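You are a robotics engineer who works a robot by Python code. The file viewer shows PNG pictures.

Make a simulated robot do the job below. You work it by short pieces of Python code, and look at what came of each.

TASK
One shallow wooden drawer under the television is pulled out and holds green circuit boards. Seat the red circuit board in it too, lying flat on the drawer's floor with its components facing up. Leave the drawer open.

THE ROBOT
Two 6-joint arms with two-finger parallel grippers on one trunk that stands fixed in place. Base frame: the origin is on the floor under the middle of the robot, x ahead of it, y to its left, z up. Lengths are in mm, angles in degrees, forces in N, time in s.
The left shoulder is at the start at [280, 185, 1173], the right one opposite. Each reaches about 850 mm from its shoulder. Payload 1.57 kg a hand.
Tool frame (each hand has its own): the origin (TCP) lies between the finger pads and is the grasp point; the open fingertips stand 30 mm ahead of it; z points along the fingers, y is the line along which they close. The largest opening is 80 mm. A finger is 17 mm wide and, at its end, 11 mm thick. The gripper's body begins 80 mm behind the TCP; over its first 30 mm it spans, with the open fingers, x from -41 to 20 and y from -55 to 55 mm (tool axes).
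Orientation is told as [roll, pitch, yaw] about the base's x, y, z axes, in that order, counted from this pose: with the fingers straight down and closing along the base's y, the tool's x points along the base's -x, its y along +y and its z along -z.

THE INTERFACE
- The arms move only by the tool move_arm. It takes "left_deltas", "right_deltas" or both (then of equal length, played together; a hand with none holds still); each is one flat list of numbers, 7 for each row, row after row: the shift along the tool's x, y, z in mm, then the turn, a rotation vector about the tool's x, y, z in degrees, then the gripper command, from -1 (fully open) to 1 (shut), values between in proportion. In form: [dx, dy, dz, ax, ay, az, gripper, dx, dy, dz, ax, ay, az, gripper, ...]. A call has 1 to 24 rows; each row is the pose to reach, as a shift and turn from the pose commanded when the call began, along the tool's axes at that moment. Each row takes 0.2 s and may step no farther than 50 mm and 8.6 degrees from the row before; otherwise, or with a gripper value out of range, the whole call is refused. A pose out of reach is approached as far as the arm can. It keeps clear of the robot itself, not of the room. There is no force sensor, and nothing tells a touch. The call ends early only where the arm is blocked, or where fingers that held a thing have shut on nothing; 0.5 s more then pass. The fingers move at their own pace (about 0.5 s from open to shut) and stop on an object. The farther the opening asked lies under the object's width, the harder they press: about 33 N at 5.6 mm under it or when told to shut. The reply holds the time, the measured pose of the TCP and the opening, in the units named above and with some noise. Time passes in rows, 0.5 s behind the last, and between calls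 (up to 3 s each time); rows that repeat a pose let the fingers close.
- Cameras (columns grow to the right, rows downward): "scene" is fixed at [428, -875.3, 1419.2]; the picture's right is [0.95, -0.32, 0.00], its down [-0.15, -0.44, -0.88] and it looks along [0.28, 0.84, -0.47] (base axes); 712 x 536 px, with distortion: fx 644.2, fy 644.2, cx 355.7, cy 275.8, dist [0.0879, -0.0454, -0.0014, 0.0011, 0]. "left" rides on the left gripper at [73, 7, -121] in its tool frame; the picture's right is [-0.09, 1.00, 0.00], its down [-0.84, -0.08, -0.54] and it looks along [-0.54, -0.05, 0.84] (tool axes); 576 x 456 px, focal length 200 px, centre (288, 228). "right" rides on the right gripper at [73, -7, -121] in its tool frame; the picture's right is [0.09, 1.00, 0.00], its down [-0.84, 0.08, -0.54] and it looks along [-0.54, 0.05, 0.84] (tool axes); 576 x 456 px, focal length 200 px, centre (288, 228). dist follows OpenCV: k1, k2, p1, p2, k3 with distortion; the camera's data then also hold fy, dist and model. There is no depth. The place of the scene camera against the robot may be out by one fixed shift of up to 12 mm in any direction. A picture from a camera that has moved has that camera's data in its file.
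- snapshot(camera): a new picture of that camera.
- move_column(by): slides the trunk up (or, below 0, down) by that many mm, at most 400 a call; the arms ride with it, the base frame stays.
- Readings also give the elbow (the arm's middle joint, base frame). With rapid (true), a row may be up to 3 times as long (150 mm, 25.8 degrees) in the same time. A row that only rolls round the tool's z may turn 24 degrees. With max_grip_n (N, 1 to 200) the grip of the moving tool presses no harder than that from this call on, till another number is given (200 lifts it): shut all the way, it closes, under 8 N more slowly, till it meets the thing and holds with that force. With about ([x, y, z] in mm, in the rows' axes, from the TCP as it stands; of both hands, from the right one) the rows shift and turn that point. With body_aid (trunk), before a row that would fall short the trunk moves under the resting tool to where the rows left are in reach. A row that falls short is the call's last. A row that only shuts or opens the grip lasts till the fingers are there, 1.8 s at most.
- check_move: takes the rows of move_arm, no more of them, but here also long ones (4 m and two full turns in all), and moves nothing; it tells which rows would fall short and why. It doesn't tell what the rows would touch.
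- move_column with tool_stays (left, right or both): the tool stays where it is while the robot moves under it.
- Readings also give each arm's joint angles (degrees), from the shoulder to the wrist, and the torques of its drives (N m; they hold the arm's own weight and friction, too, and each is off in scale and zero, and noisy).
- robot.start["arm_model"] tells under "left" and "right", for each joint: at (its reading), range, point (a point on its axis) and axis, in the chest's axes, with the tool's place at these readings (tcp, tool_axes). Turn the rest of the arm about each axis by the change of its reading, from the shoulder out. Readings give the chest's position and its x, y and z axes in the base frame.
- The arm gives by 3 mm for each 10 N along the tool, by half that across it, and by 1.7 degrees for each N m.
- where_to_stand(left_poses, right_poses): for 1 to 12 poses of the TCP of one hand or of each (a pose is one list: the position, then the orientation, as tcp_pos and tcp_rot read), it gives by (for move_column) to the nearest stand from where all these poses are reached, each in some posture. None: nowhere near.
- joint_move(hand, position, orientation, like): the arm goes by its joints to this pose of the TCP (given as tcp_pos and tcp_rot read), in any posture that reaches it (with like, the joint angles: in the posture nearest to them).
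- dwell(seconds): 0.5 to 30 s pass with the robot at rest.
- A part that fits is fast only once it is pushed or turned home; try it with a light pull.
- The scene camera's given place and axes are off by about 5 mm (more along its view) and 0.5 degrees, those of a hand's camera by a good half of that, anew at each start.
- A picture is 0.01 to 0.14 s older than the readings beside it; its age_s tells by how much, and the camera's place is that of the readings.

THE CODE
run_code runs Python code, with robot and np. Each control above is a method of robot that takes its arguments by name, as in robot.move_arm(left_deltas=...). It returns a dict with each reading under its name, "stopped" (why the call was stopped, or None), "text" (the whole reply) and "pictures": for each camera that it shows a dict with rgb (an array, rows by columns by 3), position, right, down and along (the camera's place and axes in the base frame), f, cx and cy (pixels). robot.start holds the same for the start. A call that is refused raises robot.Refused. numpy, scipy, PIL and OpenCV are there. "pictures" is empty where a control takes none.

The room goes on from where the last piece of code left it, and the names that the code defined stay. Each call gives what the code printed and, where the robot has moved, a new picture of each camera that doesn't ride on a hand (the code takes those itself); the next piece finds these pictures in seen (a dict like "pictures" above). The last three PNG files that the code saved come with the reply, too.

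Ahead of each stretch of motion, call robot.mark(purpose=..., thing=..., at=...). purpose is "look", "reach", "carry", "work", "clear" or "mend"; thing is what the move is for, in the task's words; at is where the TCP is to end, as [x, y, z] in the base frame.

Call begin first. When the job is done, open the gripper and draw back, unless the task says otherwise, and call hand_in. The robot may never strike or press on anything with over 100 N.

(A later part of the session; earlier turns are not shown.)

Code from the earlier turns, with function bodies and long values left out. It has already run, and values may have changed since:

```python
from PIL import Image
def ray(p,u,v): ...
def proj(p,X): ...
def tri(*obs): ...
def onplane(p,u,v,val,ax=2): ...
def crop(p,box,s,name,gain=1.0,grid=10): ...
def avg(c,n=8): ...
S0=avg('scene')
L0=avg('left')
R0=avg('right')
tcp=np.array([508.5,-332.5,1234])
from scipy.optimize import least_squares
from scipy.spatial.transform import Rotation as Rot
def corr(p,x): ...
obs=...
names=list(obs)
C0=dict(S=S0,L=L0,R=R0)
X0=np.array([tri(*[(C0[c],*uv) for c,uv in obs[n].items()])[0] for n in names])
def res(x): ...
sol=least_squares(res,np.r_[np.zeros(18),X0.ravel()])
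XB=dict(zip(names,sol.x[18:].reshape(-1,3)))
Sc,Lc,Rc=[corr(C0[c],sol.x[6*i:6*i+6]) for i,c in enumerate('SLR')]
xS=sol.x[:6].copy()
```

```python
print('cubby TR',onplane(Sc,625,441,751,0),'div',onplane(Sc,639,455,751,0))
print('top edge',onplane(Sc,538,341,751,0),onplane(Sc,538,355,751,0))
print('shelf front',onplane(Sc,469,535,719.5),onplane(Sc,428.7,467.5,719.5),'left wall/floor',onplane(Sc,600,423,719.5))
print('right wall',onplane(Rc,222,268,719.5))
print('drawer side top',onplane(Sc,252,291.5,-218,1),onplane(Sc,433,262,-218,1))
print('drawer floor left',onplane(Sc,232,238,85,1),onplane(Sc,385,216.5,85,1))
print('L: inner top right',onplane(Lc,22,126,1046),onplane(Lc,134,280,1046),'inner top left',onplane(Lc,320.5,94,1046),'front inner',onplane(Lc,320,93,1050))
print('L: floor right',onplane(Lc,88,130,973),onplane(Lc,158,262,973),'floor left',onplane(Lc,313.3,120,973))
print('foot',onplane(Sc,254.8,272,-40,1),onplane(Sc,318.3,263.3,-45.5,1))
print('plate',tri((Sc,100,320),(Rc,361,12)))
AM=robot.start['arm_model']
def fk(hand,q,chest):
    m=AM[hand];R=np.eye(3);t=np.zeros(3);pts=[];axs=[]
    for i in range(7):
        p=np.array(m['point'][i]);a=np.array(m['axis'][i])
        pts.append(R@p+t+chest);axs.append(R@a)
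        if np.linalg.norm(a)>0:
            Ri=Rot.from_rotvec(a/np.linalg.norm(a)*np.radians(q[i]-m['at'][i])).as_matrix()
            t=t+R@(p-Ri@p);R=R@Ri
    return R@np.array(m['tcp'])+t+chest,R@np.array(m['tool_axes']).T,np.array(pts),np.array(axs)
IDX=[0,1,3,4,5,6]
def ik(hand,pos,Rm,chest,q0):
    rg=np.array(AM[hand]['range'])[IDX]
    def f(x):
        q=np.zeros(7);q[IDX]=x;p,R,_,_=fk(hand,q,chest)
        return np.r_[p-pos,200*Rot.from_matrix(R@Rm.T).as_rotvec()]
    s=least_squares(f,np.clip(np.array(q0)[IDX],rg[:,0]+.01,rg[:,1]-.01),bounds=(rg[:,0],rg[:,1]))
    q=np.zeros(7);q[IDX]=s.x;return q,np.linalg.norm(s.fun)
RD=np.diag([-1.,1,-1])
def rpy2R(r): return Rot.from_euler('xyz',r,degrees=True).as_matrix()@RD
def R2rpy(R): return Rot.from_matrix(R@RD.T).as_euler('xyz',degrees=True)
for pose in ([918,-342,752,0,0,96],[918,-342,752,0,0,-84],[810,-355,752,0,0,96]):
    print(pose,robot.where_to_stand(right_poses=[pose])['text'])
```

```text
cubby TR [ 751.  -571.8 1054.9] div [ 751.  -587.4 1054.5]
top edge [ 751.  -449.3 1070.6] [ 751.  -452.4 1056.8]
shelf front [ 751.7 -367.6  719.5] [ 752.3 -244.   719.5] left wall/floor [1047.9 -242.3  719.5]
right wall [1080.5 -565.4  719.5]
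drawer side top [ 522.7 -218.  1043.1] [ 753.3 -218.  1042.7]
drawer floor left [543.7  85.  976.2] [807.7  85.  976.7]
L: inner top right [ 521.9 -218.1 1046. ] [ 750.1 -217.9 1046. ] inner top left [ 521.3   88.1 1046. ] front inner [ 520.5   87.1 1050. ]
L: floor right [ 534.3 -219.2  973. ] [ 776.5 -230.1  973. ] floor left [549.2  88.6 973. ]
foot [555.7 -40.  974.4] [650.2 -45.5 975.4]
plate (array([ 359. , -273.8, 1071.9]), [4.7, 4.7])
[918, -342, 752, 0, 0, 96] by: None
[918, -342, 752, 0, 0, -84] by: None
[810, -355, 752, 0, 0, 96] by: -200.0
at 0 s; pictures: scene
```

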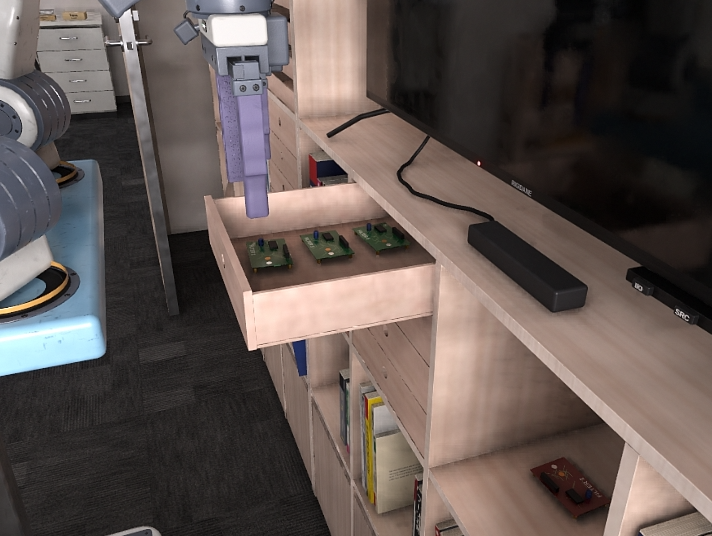

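```python
Z=np.array([0,0,1.])
def toolR(yaw,a,b,s=1):
    y,a,b=np.radians([yaw,a,b]);u=np.array([np.cos(y),np.sin(y),0]);v=np.cross(Z,u)
    zt=np.sin(a)*np.cos(b)*u+np.sin(b)*v-np.cos(a)*np.cos(b)*Z
    yt=s*(np.cos(a)*u+np.sin(a)*Z);return np.stack([np.cross(yt,zt),yt,zt],1)
BOX={'drawerR':([509,-227,969],[760,-216,1050]),'drawerF':([509,-227,969],[522,97,1050]),'drawerL':([509,86,969],[760,97,1050]),'drawerB':([509,-227,969],[760,97,975]),
'top':([749,-1500,1052],[1100,600,1072]),'wallL':([750,-244,0],[1100,600,1052]),'wallR':([750,-588,0],[1100,-565,1052]),'shelf':([750,-570,703],[1100,-240,719.5]),'tv':([880,-1200,1072],[1100,400,2000]),'psu':([780,-440,1072],[850,-200,1100])}
def bd(X,b):
    lo,hi=np.array(b[0]),np.array(b[1]);d=np.maximum(lo-X,X-hi)
    return np.where((d<0).all(-1),d.max(-1),np.linalg.norm(np.maximum(d,0),axis=-1))
def seg(a,b,n=15): return a+np.linspace(0,1,n)[:,None]*(b-a)
def clear(hand,q,chest):
    p,R,pts,axs=fk(hand,q,chest);T=lambda x:p+R@np.array(x,float)
    fo=pts[4]+axs[4]*90
    parts={'upper':(seg(pts[1],pts[3]),40),'elbow':(seg(pts[3]-15*axs[3],pts[3]+15*axs[3]),45),'fore':(seg(fo,pts[5]),40),'wrist':(seg(pts[5],T([0,0,-130])),45),
    'body':(seg(T([-10,-35,-105]),T([-10,35,-105])),35),'cam':(seg(T([30,0,-140]),T([75,0,-128])),22)}
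    out={}
    for k,(X,r) in parts.items():
        d={n:bd(X,b).min()-r for n,b in BOX.items()};n=min(d,key=d.get);out[k]=(int(d[n]),n)
    return out
qR0=np.array(robot.start['right_joint angles']);qL0=np.array(robot.start['left_joint angles'])
for cz in (873,800,773):
  ch=np.array([279.6,-.4,cz]);print('chest',cz)
  for s in (1,-1):
    for nm,tip,Rm in [('drag0',[965,-350,733],toolR(6.3,45,18,s)),('drag1',[855,-365,733],toolR(6.3,45,18,s)),('grasp',[808,-360,725],toolR(-12,0,18,s)),('grasp2',[808,-360,725],toolR(6,0,18,s))]:
        pos=np.array(tip)-30*Rm[:,2]
        q,e=ik('right',pos,Rm,ch,[25,50,0,50,0,70,-30+80*s]);q2,e2=ik('right',pos,Rm,ch,[25,50,0,50,0,70,-30-80*s])
        if e2<e-1e-3:q,e=q2,e2
        print(s,nm,q.round(0),round(e,1),fk('right',q,ch)[2][5].round(0),clear('right',q,ch))
```

```text
chest 873
1 drag0 [27. 62.  0. 53. 55. 50. 18.] 0.0 [ 803. -447.  904.] {'upper': (25, 'drawerR'), 'elbow': (37, 'drawerR'), 'fore': (66, 'top'), 'wrist': (72, 'wallR'), 'body': (42, 'shelf'), 'cam': (75, 'wallL')}
1 drag1 [34. 46.  0. 87. 68. 46. -7.] 0.0 [ 693. -462.  904.] {'upper': (53, 'drawerR'), 'elbow': (49, 'drawerR'), 'fore': (77, 'wallR'), 'wrist': (72, 'wallR'), 'body': (42, 'shelf'), 'cam': (91, 'wallL')}
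1 grasp [26. 54.  0. 57. 18. 74. 70.] 0.0 [ 792. -437.  968.] {'upper': (23, 'drawerR'), 'elbow': (25, 'drawerR'), 'fore': (20, 'top'), 'wrist': (39, 'top'), 'body': (95, 'shelf'), 'cam': (71, 'wallL')}
1 grasp2 [25. 60.  0. 45. 15. 85. 56.] 0.0 [ 816. -438.  968.] {'upper': (20, 'drawerR'), 'elbow': (28, 'drawerR'), 'fore': (22, 'top'), 'wrist': (39, 'top'), 'body': (95, 'shelf'), 'cam': (71, 'wallL')}
-1 drag0 [  27.   62.    0.   53.   55.   50. -162.] 0.0 [ 803. -447.  905.] {'upper': (25, 'drawerR'), 'elbow': (37, 'drawerR'), 'fore': (66, 'top'), 'wrist': (72, 'wallR'), 'body': (46, 'shelf'), 'cam': (63, 'wallR')}
-1 drag1 [  34.   46.    0.   87. -113.  -46.   -7.] 0.0 [ 693. -462.  905.] {'upper': (53, 'drawerR'), 'elbow': (49, 'drawerR'), 'fore': (77, 'wallR'), 'wrist': (72, 'wallR'), 'body': (47, 'shelf'), 'cam': (48, 'wallR')}
-1 grasp [  26.   54.    0.   57.   18.   74. -110.] 0.0 [ 792. -437.  968.] {'upper': (23, 'drawerR'), 'elbow': (26, 'drawerR'), 'fore': (20, 'top'), 'wrist': (39, 'top'), 'body': (101, 'shelf'), 'cam': (65, 'wallR')}
-1 grasp2 [  25.   60.    0.   45.   15.   85. -124.] 0.0 [ 816. -438.  968.] {'upper': (20, 'drawerR'), 'elbow': (28, 'drawerR'), 'fore': (22, 'top'), 'wrist': (39, 'top'), 'body': (101, 'shelf'), 'cam': (63, 'wallR')}
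chest 800
1 drag0 [27. 57.  0. 49. 49. 56. 27.] 0.0 [ 803. -447.  904.] {'upper': (42, 'drawerR'), 'elbow': (34, 'drawerR'), 'fore': (77, 'wallR'), 'wrist': (72, 'wallR'), 'body': (42, 'shelf'), 'cam': (75, 'wallL')}
1 drag1 [34. 39.  0. 84. 60. 51.  5.] 0.0 [ 693. -462.  904.] {'upper': (53, 'drawerR'), 'elbow': (35, 'drawerR'), 'fore': (77, 'wallR'), 'wrist': (72, 'wallR'), 'body': (42, 'shelf'), 'cam': (91, 'wallL')}
1 grasp [26. 51.  0. 49. 17. 85. 74.] 0.0 [ 792. -437.  968.] {'upper': (26, 'drawerR'), 'elbow': (22, 'drawerR'), 'fore': (35, 'top'), 'wrist': (39, 'top'), 'body': (95, 'shelf'), 'cam': (71, 'wallL')}
1 grasp2 [25. 60.  0. 31. 15. 98. 60.] 0.0 [ 816. -438.  968.] {'upper': (46, 'drawerR'), 'elbow': (35, 'drawerR'), 'fore': (43, 'top'), 'wrist': (39, 'top'), 'body': (95, 'shelf'), 'cam': (71, 'wallL')}
-1 drag0 [  27.   57.    0.   48.   49.   56. -152.] 0.0 [ 803. -447.  905.] {'upper': (42, 'drawerR'), 'elbow': (34, 'drawerR'), 'fore': (77, 'wallR'), 'wrist': (72, 'wallR'), 'body': (46, 'shelf'), 'cam': (63, 'wallR')}
-1 drag1 [  34.   39.    0.   83.   58.   51. -172.] 4.8 [ 698. -462.  909.] {'upper': (52, 'drawerR'), 'elbow': (34, 'drawerR'), 'fore': (75, 'wallR'), 'wrist': (70, 'wallR'), 'body': (50, 'shelf'), 'cam': (48, 'wallR')}
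-1 grasp [  26.   51.    0.   48.   17.   85. -106.] 0.0 [ 792. -437.  968.] {'upper': (26, 'drawerR'), 'elbow': (22, 'drawerR'), 'fore': (35, 'top'), 'wrist': (39, 'top'), 'body': (101, 'shelf'), 'cam': (65, 'wallR')}
-1 grasp2 [  25.   60.    0.   31.   15.   99. -120.] 0.0 [ 816. -438.  968.] {'upper': (46, 'drawerR'), 'elbow': (35, 'drawerR'), 'fore': (43, 'top'), 'wrist': (39, 'top'), 'body': (101, 'shelf'), 'cam': (63, 'wallR')}
chest 773
1 drag0 [27. 56.  0. 45. 47. 59. 31.] 0.0 [ 803. -447.  904.] {'upper': (55, 'drawerR'), 'elbow': (41, 'drawerR'), 'fore': (77, 'wallR'), 'wrist': (72, 'wallR'), 'body': (42, 'shelf'), 'cam': (75, 'wallL')}
1 drag1 [34. 37.  0. 82. 57. 53.  9.] 0.0 [ 693. -462.  904.] {'upper': (53, 'drawerR'), 'elbow': (33, 'drawerR'), 'fore': (77, 'wallR'), 'wrist': (72, 'wallR'), 'body': (42, 'shelf'), 'cam': (91, 'wallL')}
1 grasp [26. 51.  0. 43. 17. 90. 75.] 0.0 [ 792. -437.  968.] {'upper': (37, 'drawerR'), 'elbow': (24, 'drawerR'), 'fore': (40, 'top'), 'wrist': (39, 'top'), 'body': (95, 'shelf'), 'cam': (71, 'wallL')}
1 grasp2 [ 25.  66.   0.  13.  16. 110.  63.] 0.1 [ 816. -438.  968.] {'upper': (90, 'drawerR'), 'elbow': (76, 'drawerR'), 'fore': (44, 'top'), 'wrist': (39, 'top'), 'body': (95, 'shelf'), 'cam': (71, 'wallL')}
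-1 drag0 [  27.   56.    0.   45.   47.   59. -149.] 0.0 [ 803. -447.  905.] {'upper': (55, 'drawerR'), 'elbow': (41, 'drawerR'), 'fore': (77, 'wallR'), 'wrist': (72, 'wallR'), 'body': (46, 'shelf'), 'cam': (63, 'wallR')}
-1 drag1 [  34.   37.    0.   82.   57.   53. -171.] 0.0 [ 693. -462.  905.] {'upper': (53, 'drawerR'), 'elbow': (33, 'drawerR'), 'fore': (77, 'wallR'), 'wrist': (72, 'wallR'), 'body': (47, 'shelf'), 'cam': (48, 'wallR')}
-1 grasp [  26.   51.    0.   43.   17.   90. -105.] 0.0 [ 792. -437.  968.] {'upper': (37, 'drawerR'), 'elbow': (24, 'drawerR'), 'fore': (40, 'top'), 'wrist': (39, 'top'), 'body': (101, 'shelf'), 'cam': (65, 'wallR')}
-1 grasp2 [  25.   66.    0.   13.   16.  110. -117.] 0.2 [ 816. -438.  967.] {'upper': (90, 'drawerR'), 'elbow': (76, 'drawerR'), 'fore': (44, 'top'), 'wrist': (39, 'top'), 'body': (101, 'shelf'), 'cam': (63, 'wallR')}
at 0 s; pictures: none, as the robot has not moved
```

```python
from scipy.spatial.transform import Slerp
from scipy.interpolate import PchipInterpolator
def read(n=10):
    rs=[robot.snapshot(camera='right') for i in range(n)]
    return rs
r=robot.snapshot(camera='right');print(r.keys());print(r['text'])
CMD={'left':(np.array([592.2,50.3,1157.4]),rpy2R([0,0,0])),'right':(np.array([508.5,-332.5,1233.9]),rpy2R([0,0,0]))}
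def rows_for(hand,poses):
    p0,R0_=CMD[hand];out=[]
    for p,R,g in poses:
        out+=list(R0_.T@(np.array(p)-p0))+list(np.degrees(Rot.from_matrix(R0_.T@R).as_rotvec()))+[g]
    return [float(x) for x in out]
def ease(n,k=.5):
    t=np.arange(1,n+1)/n;return (1-k)*t+k*(1-np.cos(np.pi*t))/2
def path(hand,wps,g0,n,k=.5,ts=None):
    W=[(CMD[hand][0],CMD[hand][1],g0)]+wps
    if ts is None:
        d=[max(np.linalg.norm(np.array(b[0])-a[0])/40,np.degrees(Rot.from_matrix(a[1].T@b[1]).magnitude())/8) for a,b in zip(W,W[1:])]
        ts=np.r_[0,np.cumsum(d)]/np.sum(d)
    pi=PchipInterpolator(ts,np.array([w[0] for w in W],float));sl=Slerp(ts,Rot.from_matrix([w[1] for w in W]))
    return [(pi(t),sl(t).as_matrix(),float(np.interp(t,ts,[w[2] for w in W]))) for t in np.clip(ease(n,k),0,ts[-1])]
def audit(hand,poses,q,chest,show=True):
    pp,RR=CMD[hand];ms=0;ma=0;worst={}
    for p,R,g in poses:
        ms=max(ms,np.linalg.norm(p-pp));ma=max(ma,np.degrees(Rot.from_matrix(RR.T@R).magnitude()));pp,RR=p,R
        q,e=ik(hand,p,R,chest,q)
        for k,v in clear(hand,q,chest).items():
            if k not in worst or v[0]<worst[k][0]:worst[k]=v
        if show:print(np.round(p),q.round(0),round(e,1),round(g,2))
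    print('max step',round(ms,1),round(ma,1),worst);return q
Rdrag=toolR(6.3,44,19)
ch0=np.array([279.6,-.4,1173.3])
pr=path('right',[([680,-385,1165],Rdrag,1.)],-1,15,.3)
pl=path('left',[([580,225,1157.4],rpy2R([0,0,0]),-1.)],-1,15,.8)
q=audit('right',pr,qR0,ch0);ql=audit('left',pl,qL0,ch0,False)
for dz in range(0,361,60): print(dz,clear('right',q,ch0-[0,0,dz]),min(clear('left',ql,ch0-[0,0,dz]).values()))
print(robot.check_move(right_deltas=rows_for('right',pr),left_deltas=rows_for('left',pl))['text'])
```

```text
dict_keys(['stopped', 'text', 'taken', 'pictures'])
taken
[ 517. -335. 1230.] [ 34.  -7.   0. 114.   3.  74. -31.] 0.0 -0.9
[ 527. -338. 1227.] [ 36.  -5.   0. 113.   5.  74. -30.] 0.0 -0.79
[ 537. -341. 1222.] [ 37.  -3.   0. 111.   9.  74. -28.] 0.0 -0.66
[ 549. -345. 1218.] [ 39.  -1.   0. 110.  12.  73. -26.] 0.0 -0.53
[ 561. -349. 1213.] [ 41.   2.   0. 109.  16.  72. -24.] 0.0 -0.38
[ 574. -353. 1207.] [ 42.   4.   0. 108.  20.  72. -21.] 0.0 -0.23
[ 588. -357. 1202.] [ 43.   6.   0. 108.  24.  71. -19.] 0.0 -0.08
[ 601. -361. 1197.] [ 45.   9.   0. 107.  29.  70. -17.] 0.0 0.08
[ 614. -365. 1191.] [ 46.  11.   0. 107.  33.  68. -15.] 0.0 0.23
[ 627. -369. 1186.] [ 46.  12.   0. 107.  37.  67. -13.] 0.0 0.38
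[ 639. -373. 1181.] [ 47.  14.   0. 108.  42.  65. -11.] 0.0 0.53
[ 651. -376. 1177.] [ 47.  16.   0. 108.  46.  63. -10.] 0.0 0.66
[ 662. -379. 1172.] [ 48.  17.   0. 109.  50.  62.  -9.] 0.0 0.79
[ 671. -382. 1168.] [ 48.  18.   0. 109.  54.  60.  -8.] 0.0 0.9
[ 680. -385. 1165.] [ 48.  19.   0. 110.  58.  59.  -7.] 0.0 1.0
max step 15.0 6.8 {'upper': (220, 'drawerF'), 'elbow': (398, 'drawerR'), 'fore': (282, 'top'), 'wrist': (189, 'top'), 'body': (172, 'top'), 'cam': (233, 'top')}
max step 17.0 0 {'upper': (234, 'drawerF'), 'elbow': (435, 'drawerF'), 'fore': (248, 'tv'), 'wrist': (192, 'drawerL'), 'body': (177, 'drawerL'), 'cam': (213, 'drawerF')}
0 {'upper': (220, 'drawerF'), 'elbow': (398, 'drawerR'), 'fore': (282, 'top'), 'wrist': (189, 'top'), 'body': (172, 'top'), 'cam': (233, 'top')} (196, 'drawerL')
60 {'upper': (198, 'drawerF'), 'elbow': (342, 'drawerR'), 'fore': (238, 'top'), 'wrist': (147, 'top'), 'body': (129, 'top'), 'cam': (190, 'drawerR')} (143, 'drawerL')
120 {'upper': (179, 'drawerF'), 'elbow': (286, 'drawerR'), 'fore': (203, 'top'), 'wrist': (116, 'top'), 'body': (89, 'top'), 'cam': (149, 'drawerR')} (96, 'drawerL')
180 {'upper': (162, 'drawerR'), 'elbow': (232, 'drawerR'), 'fore': (178, 'top'), 'wrist': (104, 'top'), 'body': (70, 'top'), 'cam': (123, 'drawerR')} (63, 'drawerL')
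240 {'upper': (144, 'drawerR'), 'elbow': (182, 'drawerR'), 'fore': (168, 'top'), 'wrist': (109, 'top'), 'body': (75, 'top'), 'cam': (118, 'drawerR')} (57, 'drawerL')
300 {'upper': (129, 'drawerR'), 'elbow': (137, 'drawerR'), 'fore': (149, 'drawerR'), 'wrist': (133, 'top'), 'body': (106, 'top'), 'cam': (118, 'drawerR')} (58, 'drawerL')
360 {'upper': (117, 'drawerR'), 'elbow': (103, 'drawerR'), 'fore': (146, 'drawerR'), 'wrist': (152, 'wallR'), 'body': (134, 'wallR'), 'cam': (130, 'drawerR')} (79, 'drawerF')
every row is in reach
at 0 s; pictures: scene
```

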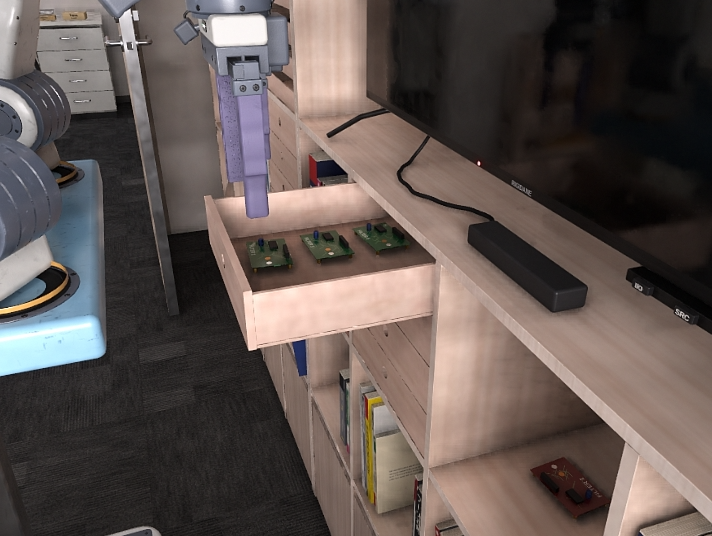

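```python
def go(right=None,left=None,**kw):
    a={}
    if right:a['right_deltas']=rows_for('right',right)
    if left:a['left_deltas']=rows_for('left',left)
    r=robot.move_arm(**a,**kw)
    if right:CMD['right']=(np.array(right[-1][0],float),right[-1][1])
    if left:CMD['left']=(np.array(left[-1][0],float),left[-1][1])
    print(r['text']);print('stopped',r['stopped'],'cmd',CMD['right'][0].round(1),R2rpy(CMD['right'][1]).round(1));return r
pr=[(p,R,min(1.,-1+.2*(i+1))) for i,(p,R,g) in enumerate(pr)]
robot.mark(purpose='reach',thing='red circuit board',at=[680,-385,1165])
r=go(pr,pl)
R1=avg('right');L1=avg('left')
crop(R1,(0,0,576,456),2,'a.png',1,50);crop(L1,(0,0,576,456),2,'b.png',1,50)
```

```text
time: 3.5
left_tcp_pos: [580.2, 225.2, 1158.0]
left_tcp_rot: [0.0, 0.1, 0.0]
left_width: 79.9
left_joint angles: [7.8, -0.2, 0.0, 121.0, 0.0, 59.2, -7.8]
left_joint torques: [0.01, -4.92, -0.13, -3.12, -0.07, 0.08, 0.02]
left_elbow: [315.0, 190.1, 1502.9]
right_tcp_pos: [680.9, -384.7, 1165.8]
right_tcp_rot: [45.4, 13.5, -70.1]
right_width: 0.0
right_joint angles: [47.8, 18.9, 0.0, 109.6, 57.4, 58.7, -6.9]
right_joint torques: [0.35, -10.75, 0.22, -4.17, 0.66, 0.25, 0.01]
right_elbow: [373.3, -289.1, 1472.7]
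left joints allow a turn about the tool's z of: [160.0, -180.0]
right joints allow a turn about the tool's z of: [180.0, -160.0]
trunk travel left (down, up): [-768.0, 222.0]
chest position: [279.6, -0.4, 1173.3]
chest axes: [[1.0, 0.0, 0.0], [0.0, 1.0, 0.0], [0.0, 0.0, 1.0]]
stopped None cmd [ 680. -385. 1165.] [ 45.6  13.5 -70.2]
at 4 s; pictures: scene, a.png, b.png
```

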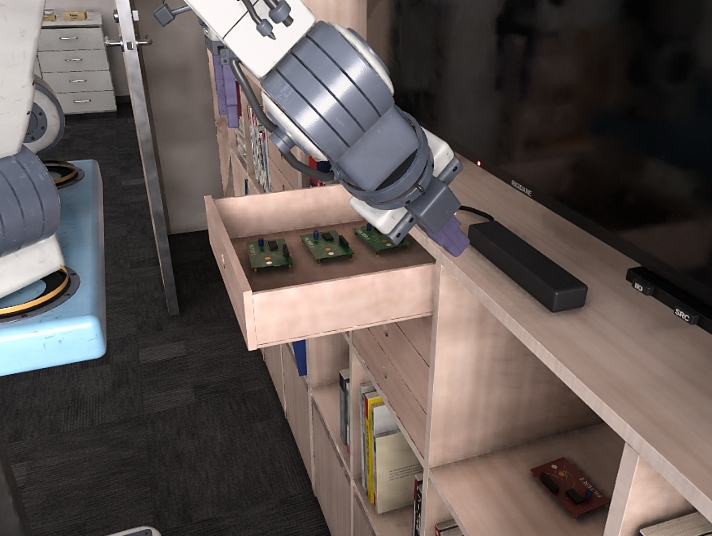

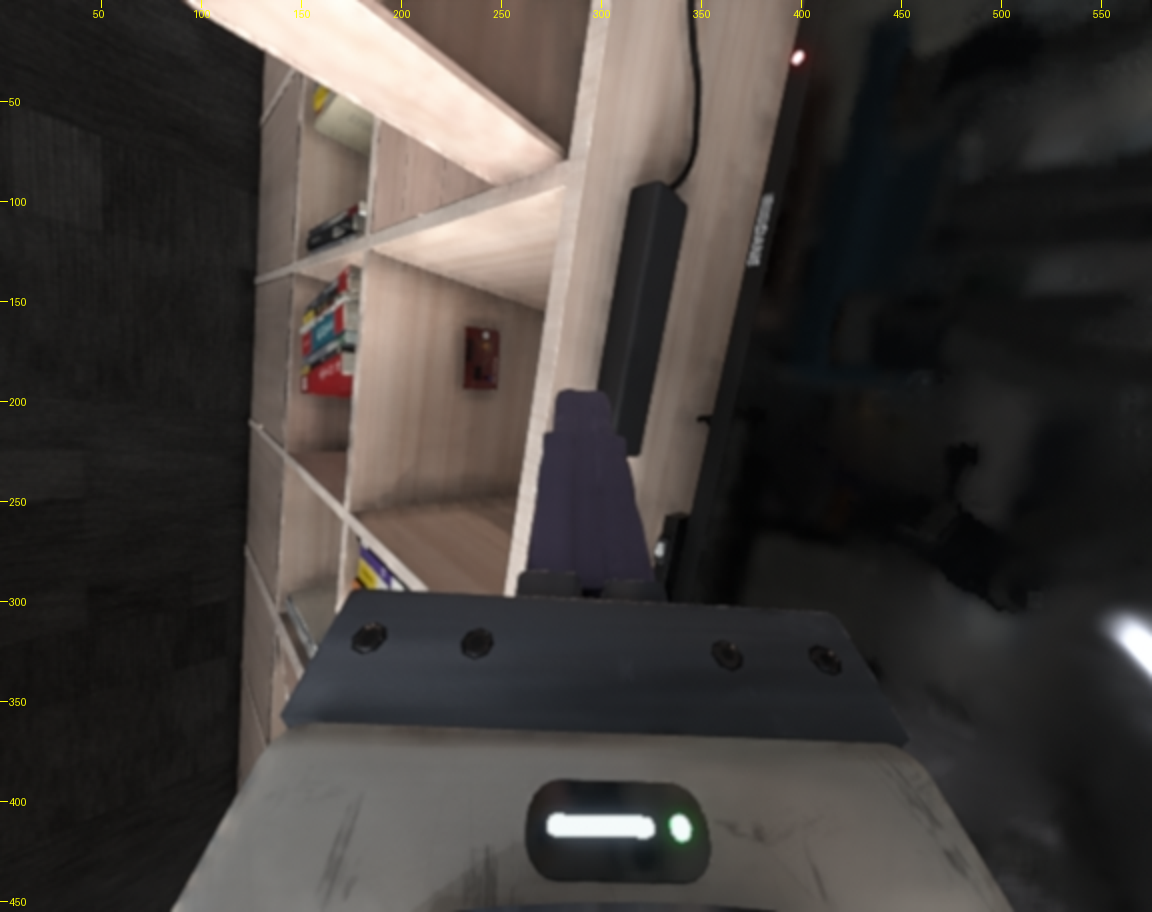

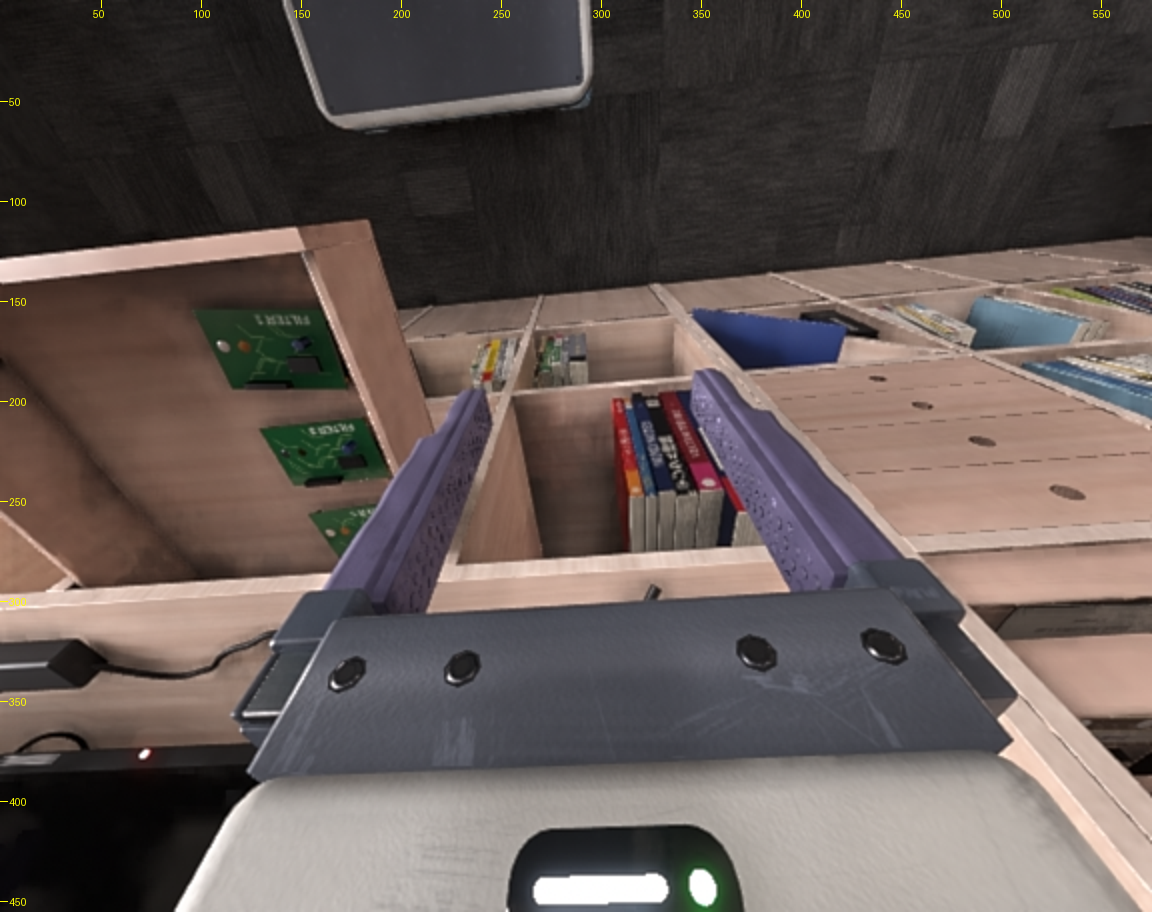

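```python
robot.mark(purpose='reach',thing='red circuit board',at=[680,-385,805])
def column(by,**kw):
    r=robot.move_column(by=by,**kw);print(r['text'],r['stopped'])
    for h in CMD:
        if kw.get('tool_stays') not in (h,'both'): CMD[h]=(CMD[h][0]+[0,0,by],CMD[h][1])
    return r
r=column(-360)
R2=avg('right');S2=avg('scene');L2=avg('left')
crop(R2,(0,0,576,456),2,'a.png',1,50);crop(S2,(0,0,712,536),2,'b.png',1,50);crop(L2,(0,0,576,456),2,'c.png',1,50)
```

```text
time: 8.5
left_tcp_pos: [580.3, 226.0, 798.5]
left_tcp_rot: [0.0, 0.1, 0.0]
left_width: 79.9
left_joint angles: [7.8, -0.3, 0.0, 121.1, 0.0, 59.1, -7.8]
left_joint torques: [0.05, -4.8, -0.25, -3.34, 0.03, 0.0, 0.06]
left_elbow: [314.3, 192.3, 1140.5]
right_tcp_pos: [679.7, -384.9, 806.5]
right_tcp_rot: [45.4, 13.5, -70.1]
right_width: 0.0
right_joint angles: [47.8, 18.9, 0.0, 109.6, 57.5, 58.7, -6.9]
right_joint torques: [-0.03, -10.63, 0.11, -4.15, 0.66, 0.25, 0.0]
right_elbow: [371.7, -288.7, 1111.0]
trunk travel left (down, up): [-408.0, 582.0]
chest position: [280.6, -0.4, 814.1]
chest axes: [[1.0, 0.0, -0.0001], [0.0, 1.0, 0.0], [0.0001, 0.0, 1.0]] None
at 9 s; pictures: scene, a.png, b.png, c.png
```

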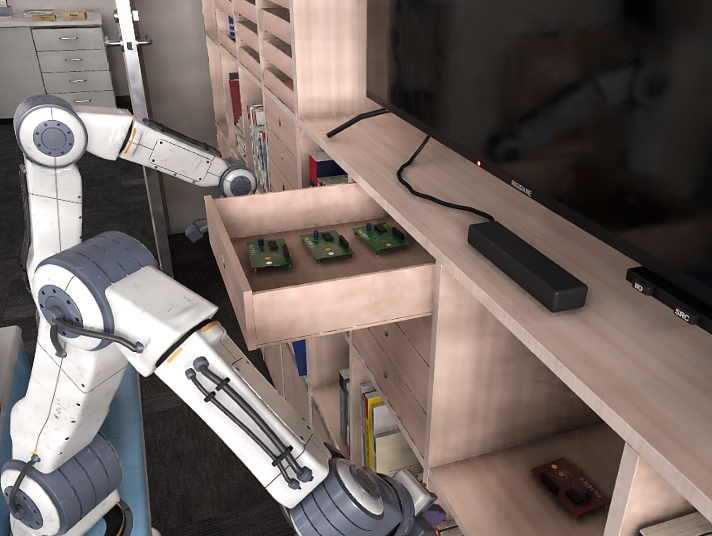

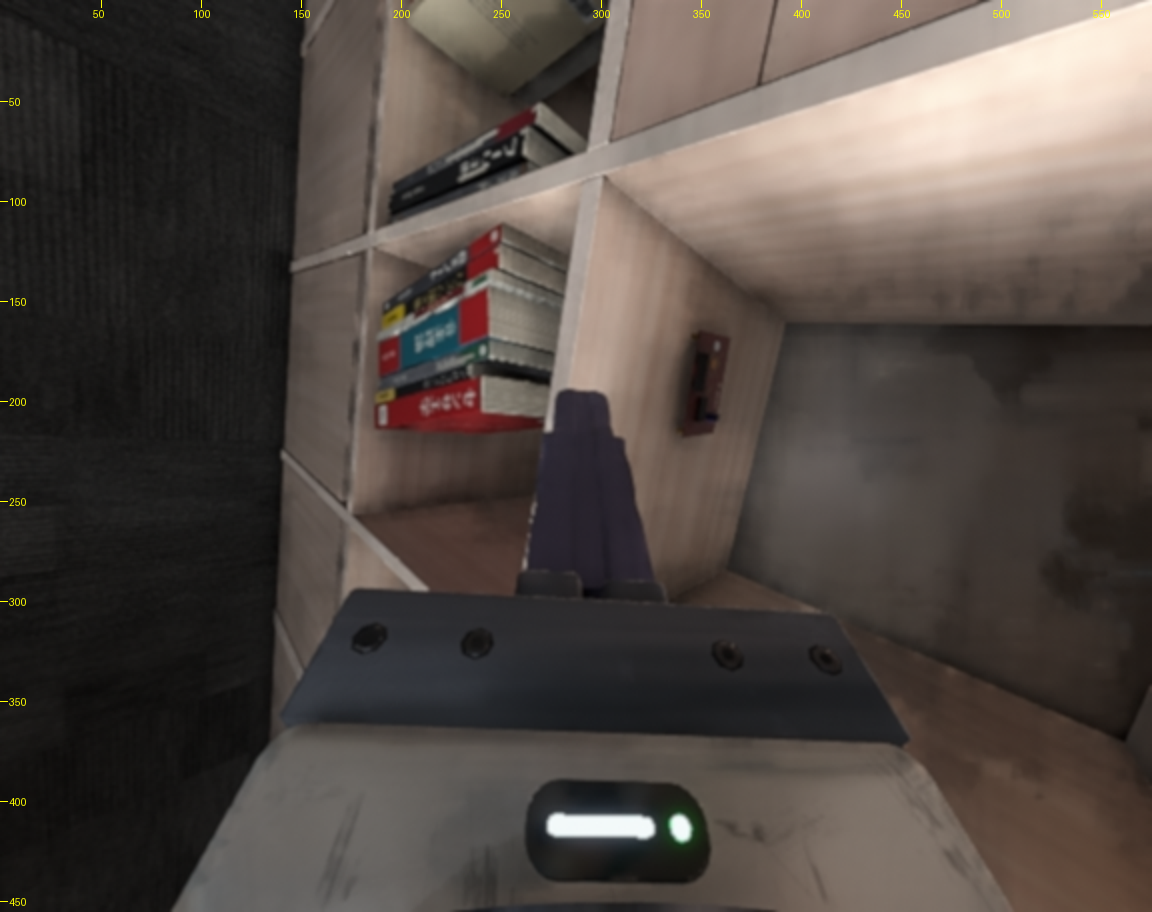

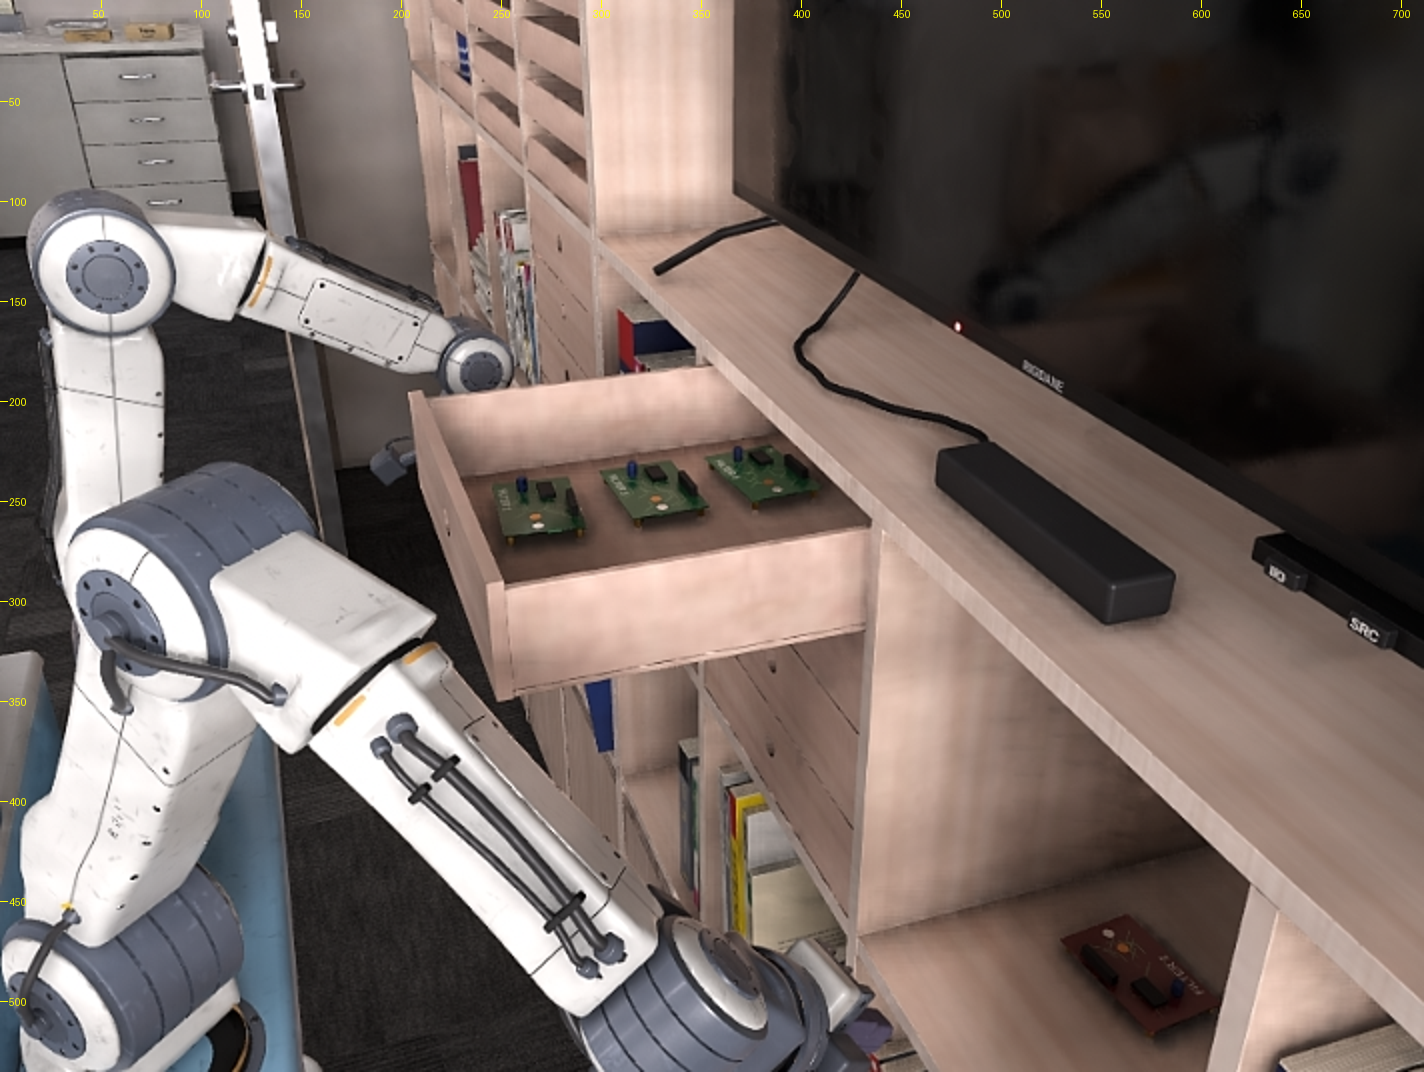

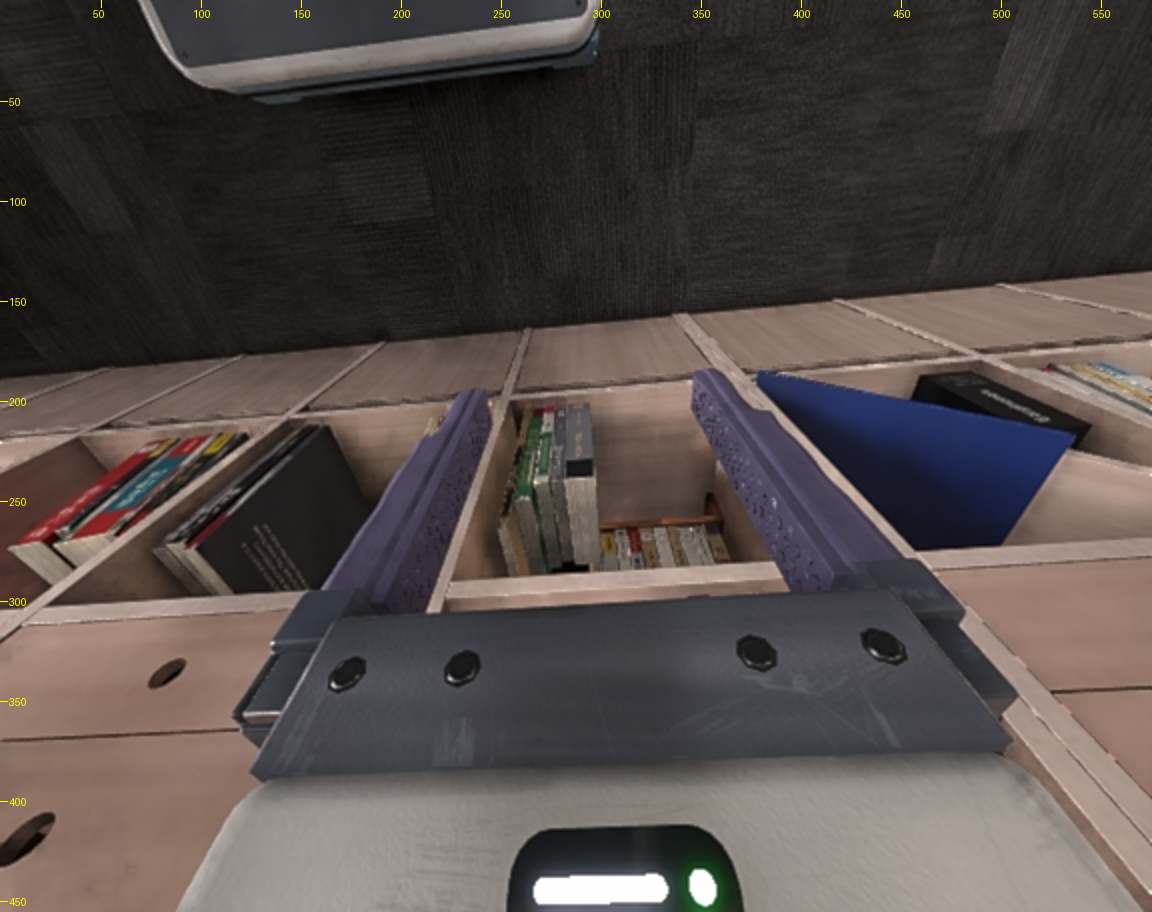

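```python
from PIL import ImageDraw
ch=np.array([280,-.4,813.6]);qR=np.array(r['right_joint angles']);qL=np.array(r['left_joint angles'])
S2c=corr(S2,xS)
def circ(c,a,rad,n=40):
    e1=np.cross(a,[0.1,0.2,1]);e1/=np.linalg.norm(e1);e2=np.cross(a,e1);t=np.linspace(0,2*np.pi,n)[:,None]
    return c+rad*(np.cos(t)*e1+np.sin(t)*e2)
def overlay(p,lines,box,s,name,gain=1):
    crop(p,box,s,name,gain,20);im=Image.open(name);d=ImageDraw.Draw(im)
    for X in lines:
        uv=(proj(p,X)-box[:2]+.5)*s
        if len(uv)==1:d.ellipse([uv[0,0]-2,uv[0,1]-2,uv[0,0]+2,uv[0,1]+2],fill=(255,0,0))
        else:d.line([tuple(x) for x in uv],fill=(0,255,0))
    im.save(name)
lines=[]
for h,q in(('right',qR),('left',qL)):
    p,R,pts,axs=fk(h,q,ch);print(p,pts[3],pts[5])
    for sg in(-1,1):
        lines+=[circ(pts[3]+sg*50*axs[3],axs[3],50),circ(pts[1]+sg*55*axs[1],axs[1],55),circ(pts[5]+sg*35*axs[5],axs[5],35)]
    lines+=[[pts[3]-k*axs[3]] for k in (40,50,60,70)]+[[pts[1],pts[3],pts[4],pts[5],p]]
overlay(S2c,lines,(0,80,460,536),3,'a.png')
crop(R2,(325,155,380,225),14,'b.png',1.8,5)
crop(R1,(215,150,265,205),16,'c.png',1.5,5)
```

```text
[ 680.45871696 -385.71252871  805.94544052] [ 373.9566255  -289.08719298 1113.17936679] [ 541.98005478 -474.4567122   959.48091248]
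[579.67566003 225.75344287 798.7654839 ] [ 313.282697    189.25796437 1142.4726131 ] [ 579.2855906   225.70376638 1023.76514023]
at 9 s; pictures: a.png, b.png, c.png
```

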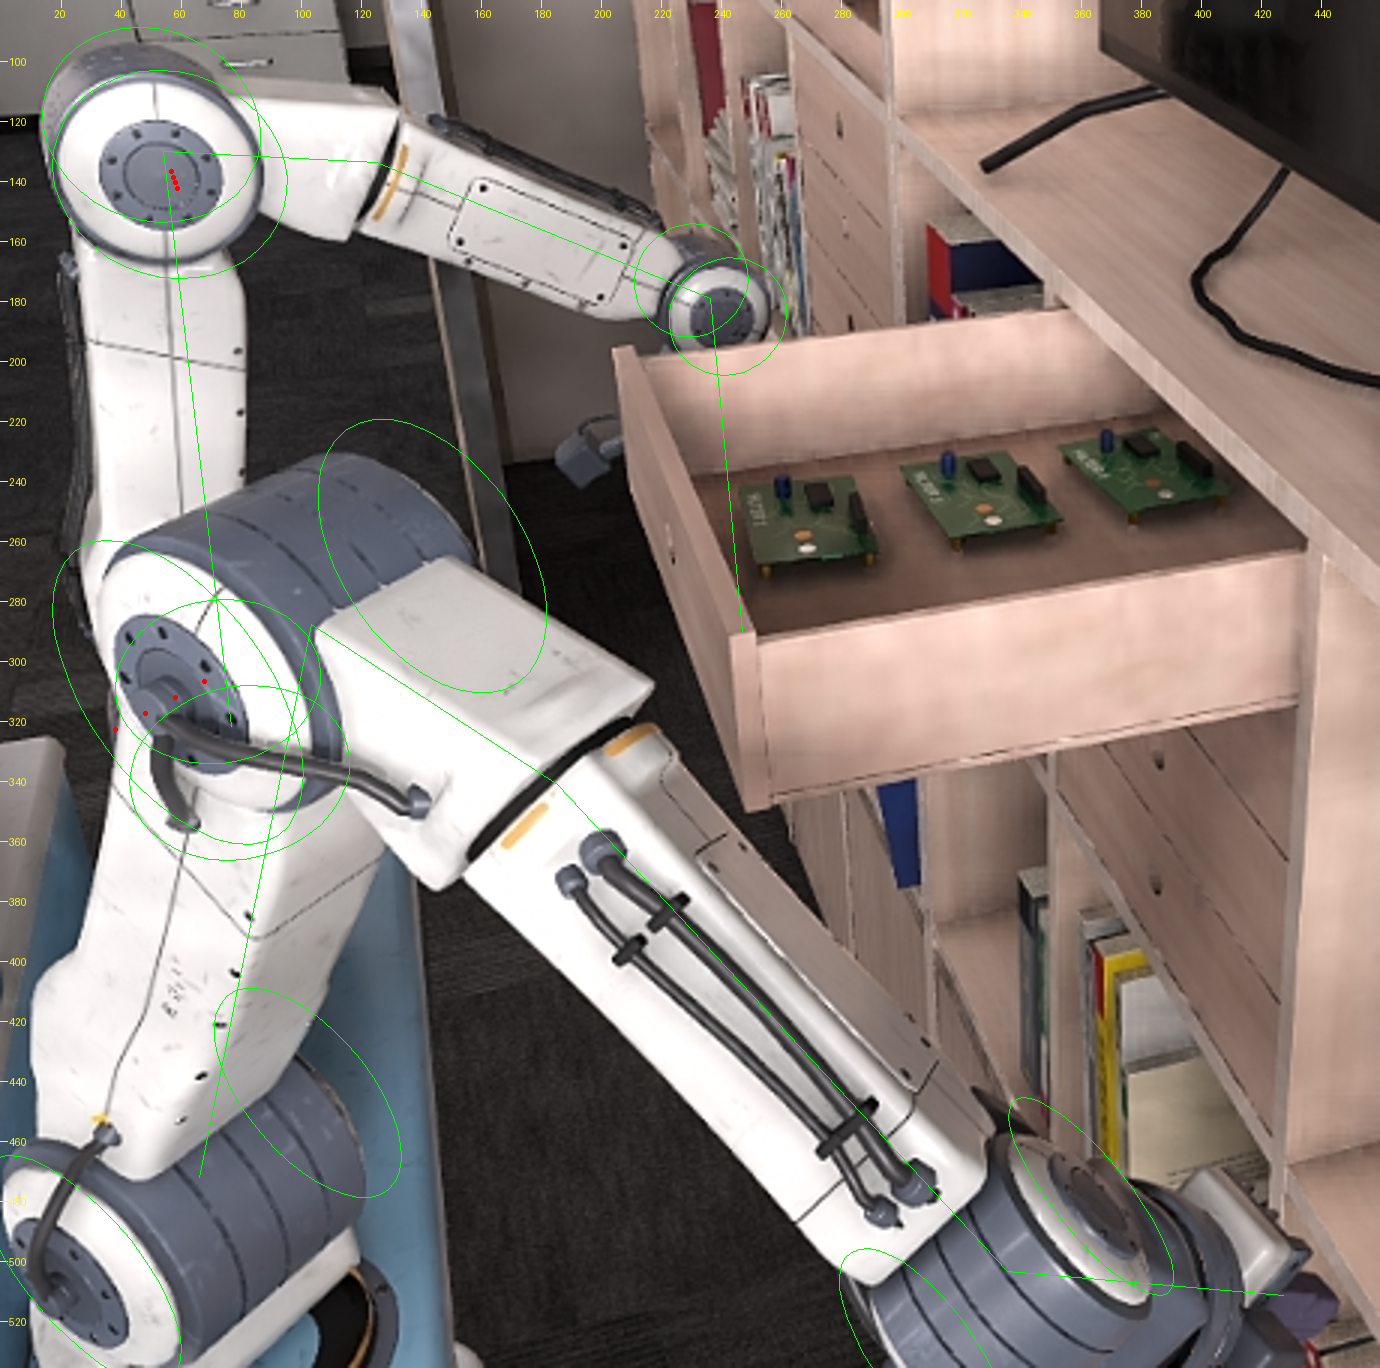

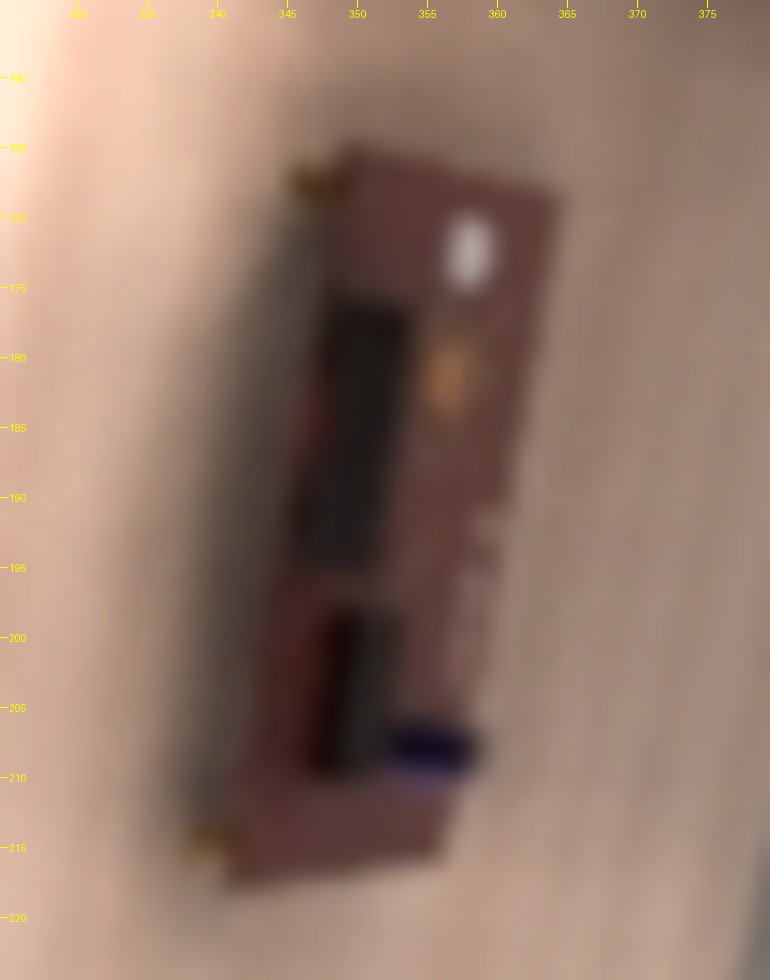

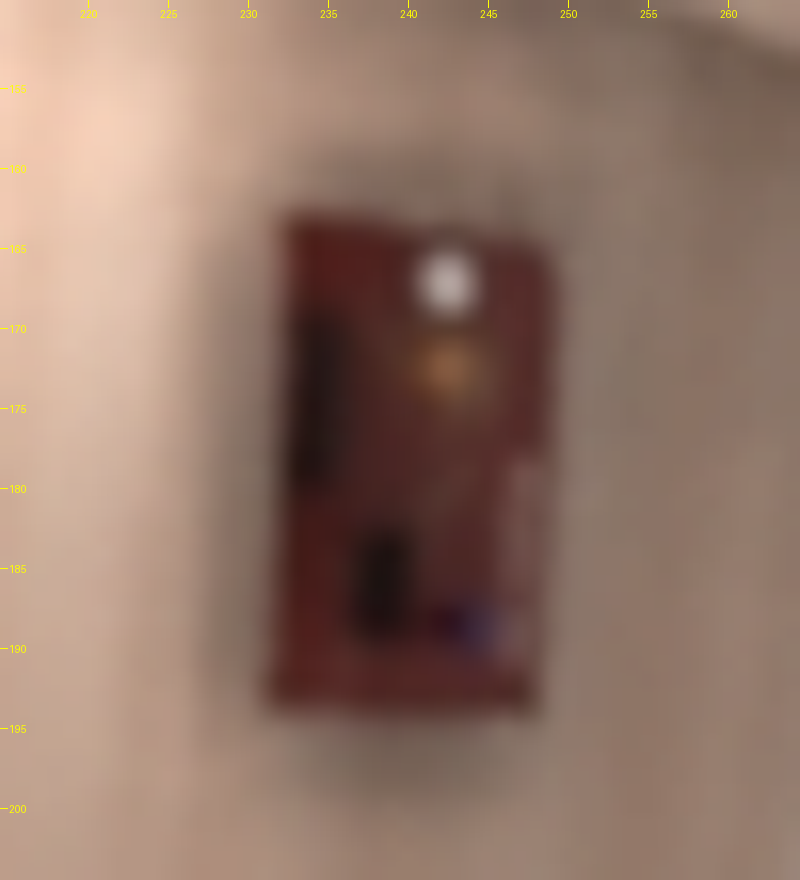

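```python
def corrH(p,x):
    q=dict(p);M=np.stack([p['right'],p['down'],p['along']],1);U,_,Vt=np.linalg.svd(M);M=U@Vt
    q['position']=np.array(p['position'])+M@x[:3];M2=M@Rot.from_rotvec(np.radians(x[3:6])).as_matrix()
    q['right'],q['down'],q['along']=M2.T;return q
VIEWS=dict(S=S0,L=L0,R=R0,R1=R1,R2=R2,L1=L1)
def addobs(v,d):
    for n,uv in d.items(): obs.setdefault(n,{})[v]=uv
addobs('R1',dict(rNL=(232,162.5),rFL=(249.5,165),rNR=(231,194.2),rFR=(248.3,194.4),rw=(242.4,167.1),ro=(242.4,172.6)))
addobs('R2',dict(rNL=(349.2,164.3),rFL=(365,168),rNR=(341,218.6),rFR=(356.1,216.2),rw=(358,172.5),ro=(356.5,181.2),cBL=(302.3,87.3)))
addobs('L1',dict(g1FR=(96.7,153.7),g1BR=(115.5,193.3),g1w=(110.9,172.4),g1o=(121.6,172.6),g2FR=(129.3,213.8),g2BR=(145.3,242),g3FR=(153.5,255.5)))
LOC={'NL':(-30,45),'FL':(30,45),'NR':(-30,-45),'FR':(30,-45)}
def bundle():
    global XB,xS,xL,xR,CAMS
    names=[n for n in obs if len(obs[n])>1];hv=[v for v in VIEWS if v[0]!='S']
    X0=np.array([tri(*[(VIEWS[c],*uv) for c,uv in obs[n].items()])[0] for n in names]);n0=18+6*len(hv)
    def cams(x):
        c={}
        for v,p in VIEWS.items():
            if v[0]=='S':c[v]=corr(p,x[:6])
            else:
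                i=hv.index(v);c[v]=corr(corrH(p,x[6:12] if v[0]=='L' else x[12:18]),x[18+6*i:24+6*i])
        return c
    def res(x):
        c=cams(x);X=dict(zip(names,x[n0:].reshape(-1,3)))
        r=list(x[0:3]/7)+list(x[3:6]/.4)+list(x[6:9]/2.)+list(x[9:12]/.3)+list(x[12:15]/2.)+list(x[15:18]/.3)+list(x[18:n0]/np.tile([.8,.8,.8,.12,.12,.12],len(hv)))
        for n in names:
            for v,uv in obs[n].items(): r+=list((proj(c[v],X[n])[0]-uv)/.5)
        for pre in 'gr':
            z=np.array([X[n][2] for n in names if n[0]==pre]); r+=list((z-z.mean())/.3)
        r+=list((proj(c['S'],tcp+[-8.5,40,-30])[0]-(228.5,182))/1.5)+list((proj(c['S'],tcp+[0,-50,-30])[0]-(258,217.3))/1.5)
        return np.array(r)
    s=least_squares(res,np.r_[np.zeros(n0),X0.ravel()])
    print(s.x[:n0].reshape(-1,6).round(2),np.sqrt(np.mean(s.fun**2)))
    XB=dict(zip(names,s.x[n0:].reshape(-1,3)));xS,xL,xR=s.x[:6],s.x[6:12],s.x[12:18];CAMS=cams(s.x)
    for n in names:
        if n[0]!='g' or n[1]=='1':print(n,XB[n].round(1))
bundle()
tipH=np.array([950,-352,772.]);pH=tipH-30*Rdrag[:,2]
pr=path('right',[(pH,Rdrag,1.)],1,10,.7)
q=audit('right',pr,qR,ch)
print(robot.check_move(right_deltas=rows_for('right',pr))['text'])
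```

```text
[[-3.06  3.59 -8.8  -0.12  0.21 -0.37]
 [-2.52  1.13  3.78 -0.27  0.15 -0.3 ]
 [-1.82  0.47 -3.5  -0.1   0.27  0.09]
 [ 0.45 -0.67 -0.36 -0.04 -0.05  0.03]
 [-0.03  0.11  0.7   0.1  -0.07 -0.  ]
 [-0.1   0.17 -0.01  0.03  0.02  0.03]
 [-0.14  0.04 -0.36 -0.02  0.02  0.03]
 [-0.01  0.22 -0.06  0.03  0.01  0.02]] 0.5415376701875672
g1FL [559.2  44.6 986.2]
g1BL [617.9  39.5 986.3]
g1BR [610.1 -50.9 986.2]
g1FR [551.1 -44.6 986.3]
g1w [577.6 -38.1 986.5]
g1o [579.1 -22.8 986.5]
dTL [ 509.4   91.8 1051.8]
dTR [ 510.8 -228.6 1052.5]
dBR [ 509.8 -229.7  972.4]
rNL [ 879.  -304.   735.1]
rFL [ 938.5 -297.4  735.1]
rNR [ 889.  -392.7  735.1]
rFR [ 948.3 -386.3  735.1]
rw [ 914.4 -309.7  735.1]
ro [ 916.1 -324.8  735.1]
cBL [ 749.3 -248.8  727.9]
cTL [ 749.1 -245.8 1054.8]
[ 692. -384.  804.] [ 46.  20.   0. 108.  58.  58.  -6.] 0.0 1.0
[ 712. -382.  803.] [ 44.  22.   0. 105.  58.  57.  -4.] 0.0 1.0
[ 739. -380.  802.] [ 42.  25.   0. 101.  58.  56.  -1.] 0.0 1.0
[ 771. -377.  800.] [39. 29.  0. 95. 58. 55.  3.] 0.0 1.0
[ 806. -374.  799.] [36. 33.  0. 88. 57. 55.  7.] 0.0 1.0
[ 840. -372.  797.] [33. 38.  0. 80. 55. 55. 12.] 0.0 1.0
[ 873. -369.  795.] [31. 42.  0. 71. 53. 55. 17.] 0.0 1.0
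[ 900. -367.  794.] [29. 47.  0. 62. 51. 56. 22.] 0.0 1.0
[ 920. -365.  793.] [28. 51.  0. 55. 49. 58. 27.] 0.0 1.0
[ 931. -364.  792.] [28. 54.  0. 50. 48. 59. 29.] 0.0 1.0
max step 34.9 0.0 {'upper': (33, 'drawerR'), 'elbow': (28, 'drawerR'), 'fore': (51, 'top'), 'wrist': (59, 'top'), 'body': (82, 'shelf'), 'cam': (79, 'wallL')}
every row is in reach
at 9 s; pictures: scene
```

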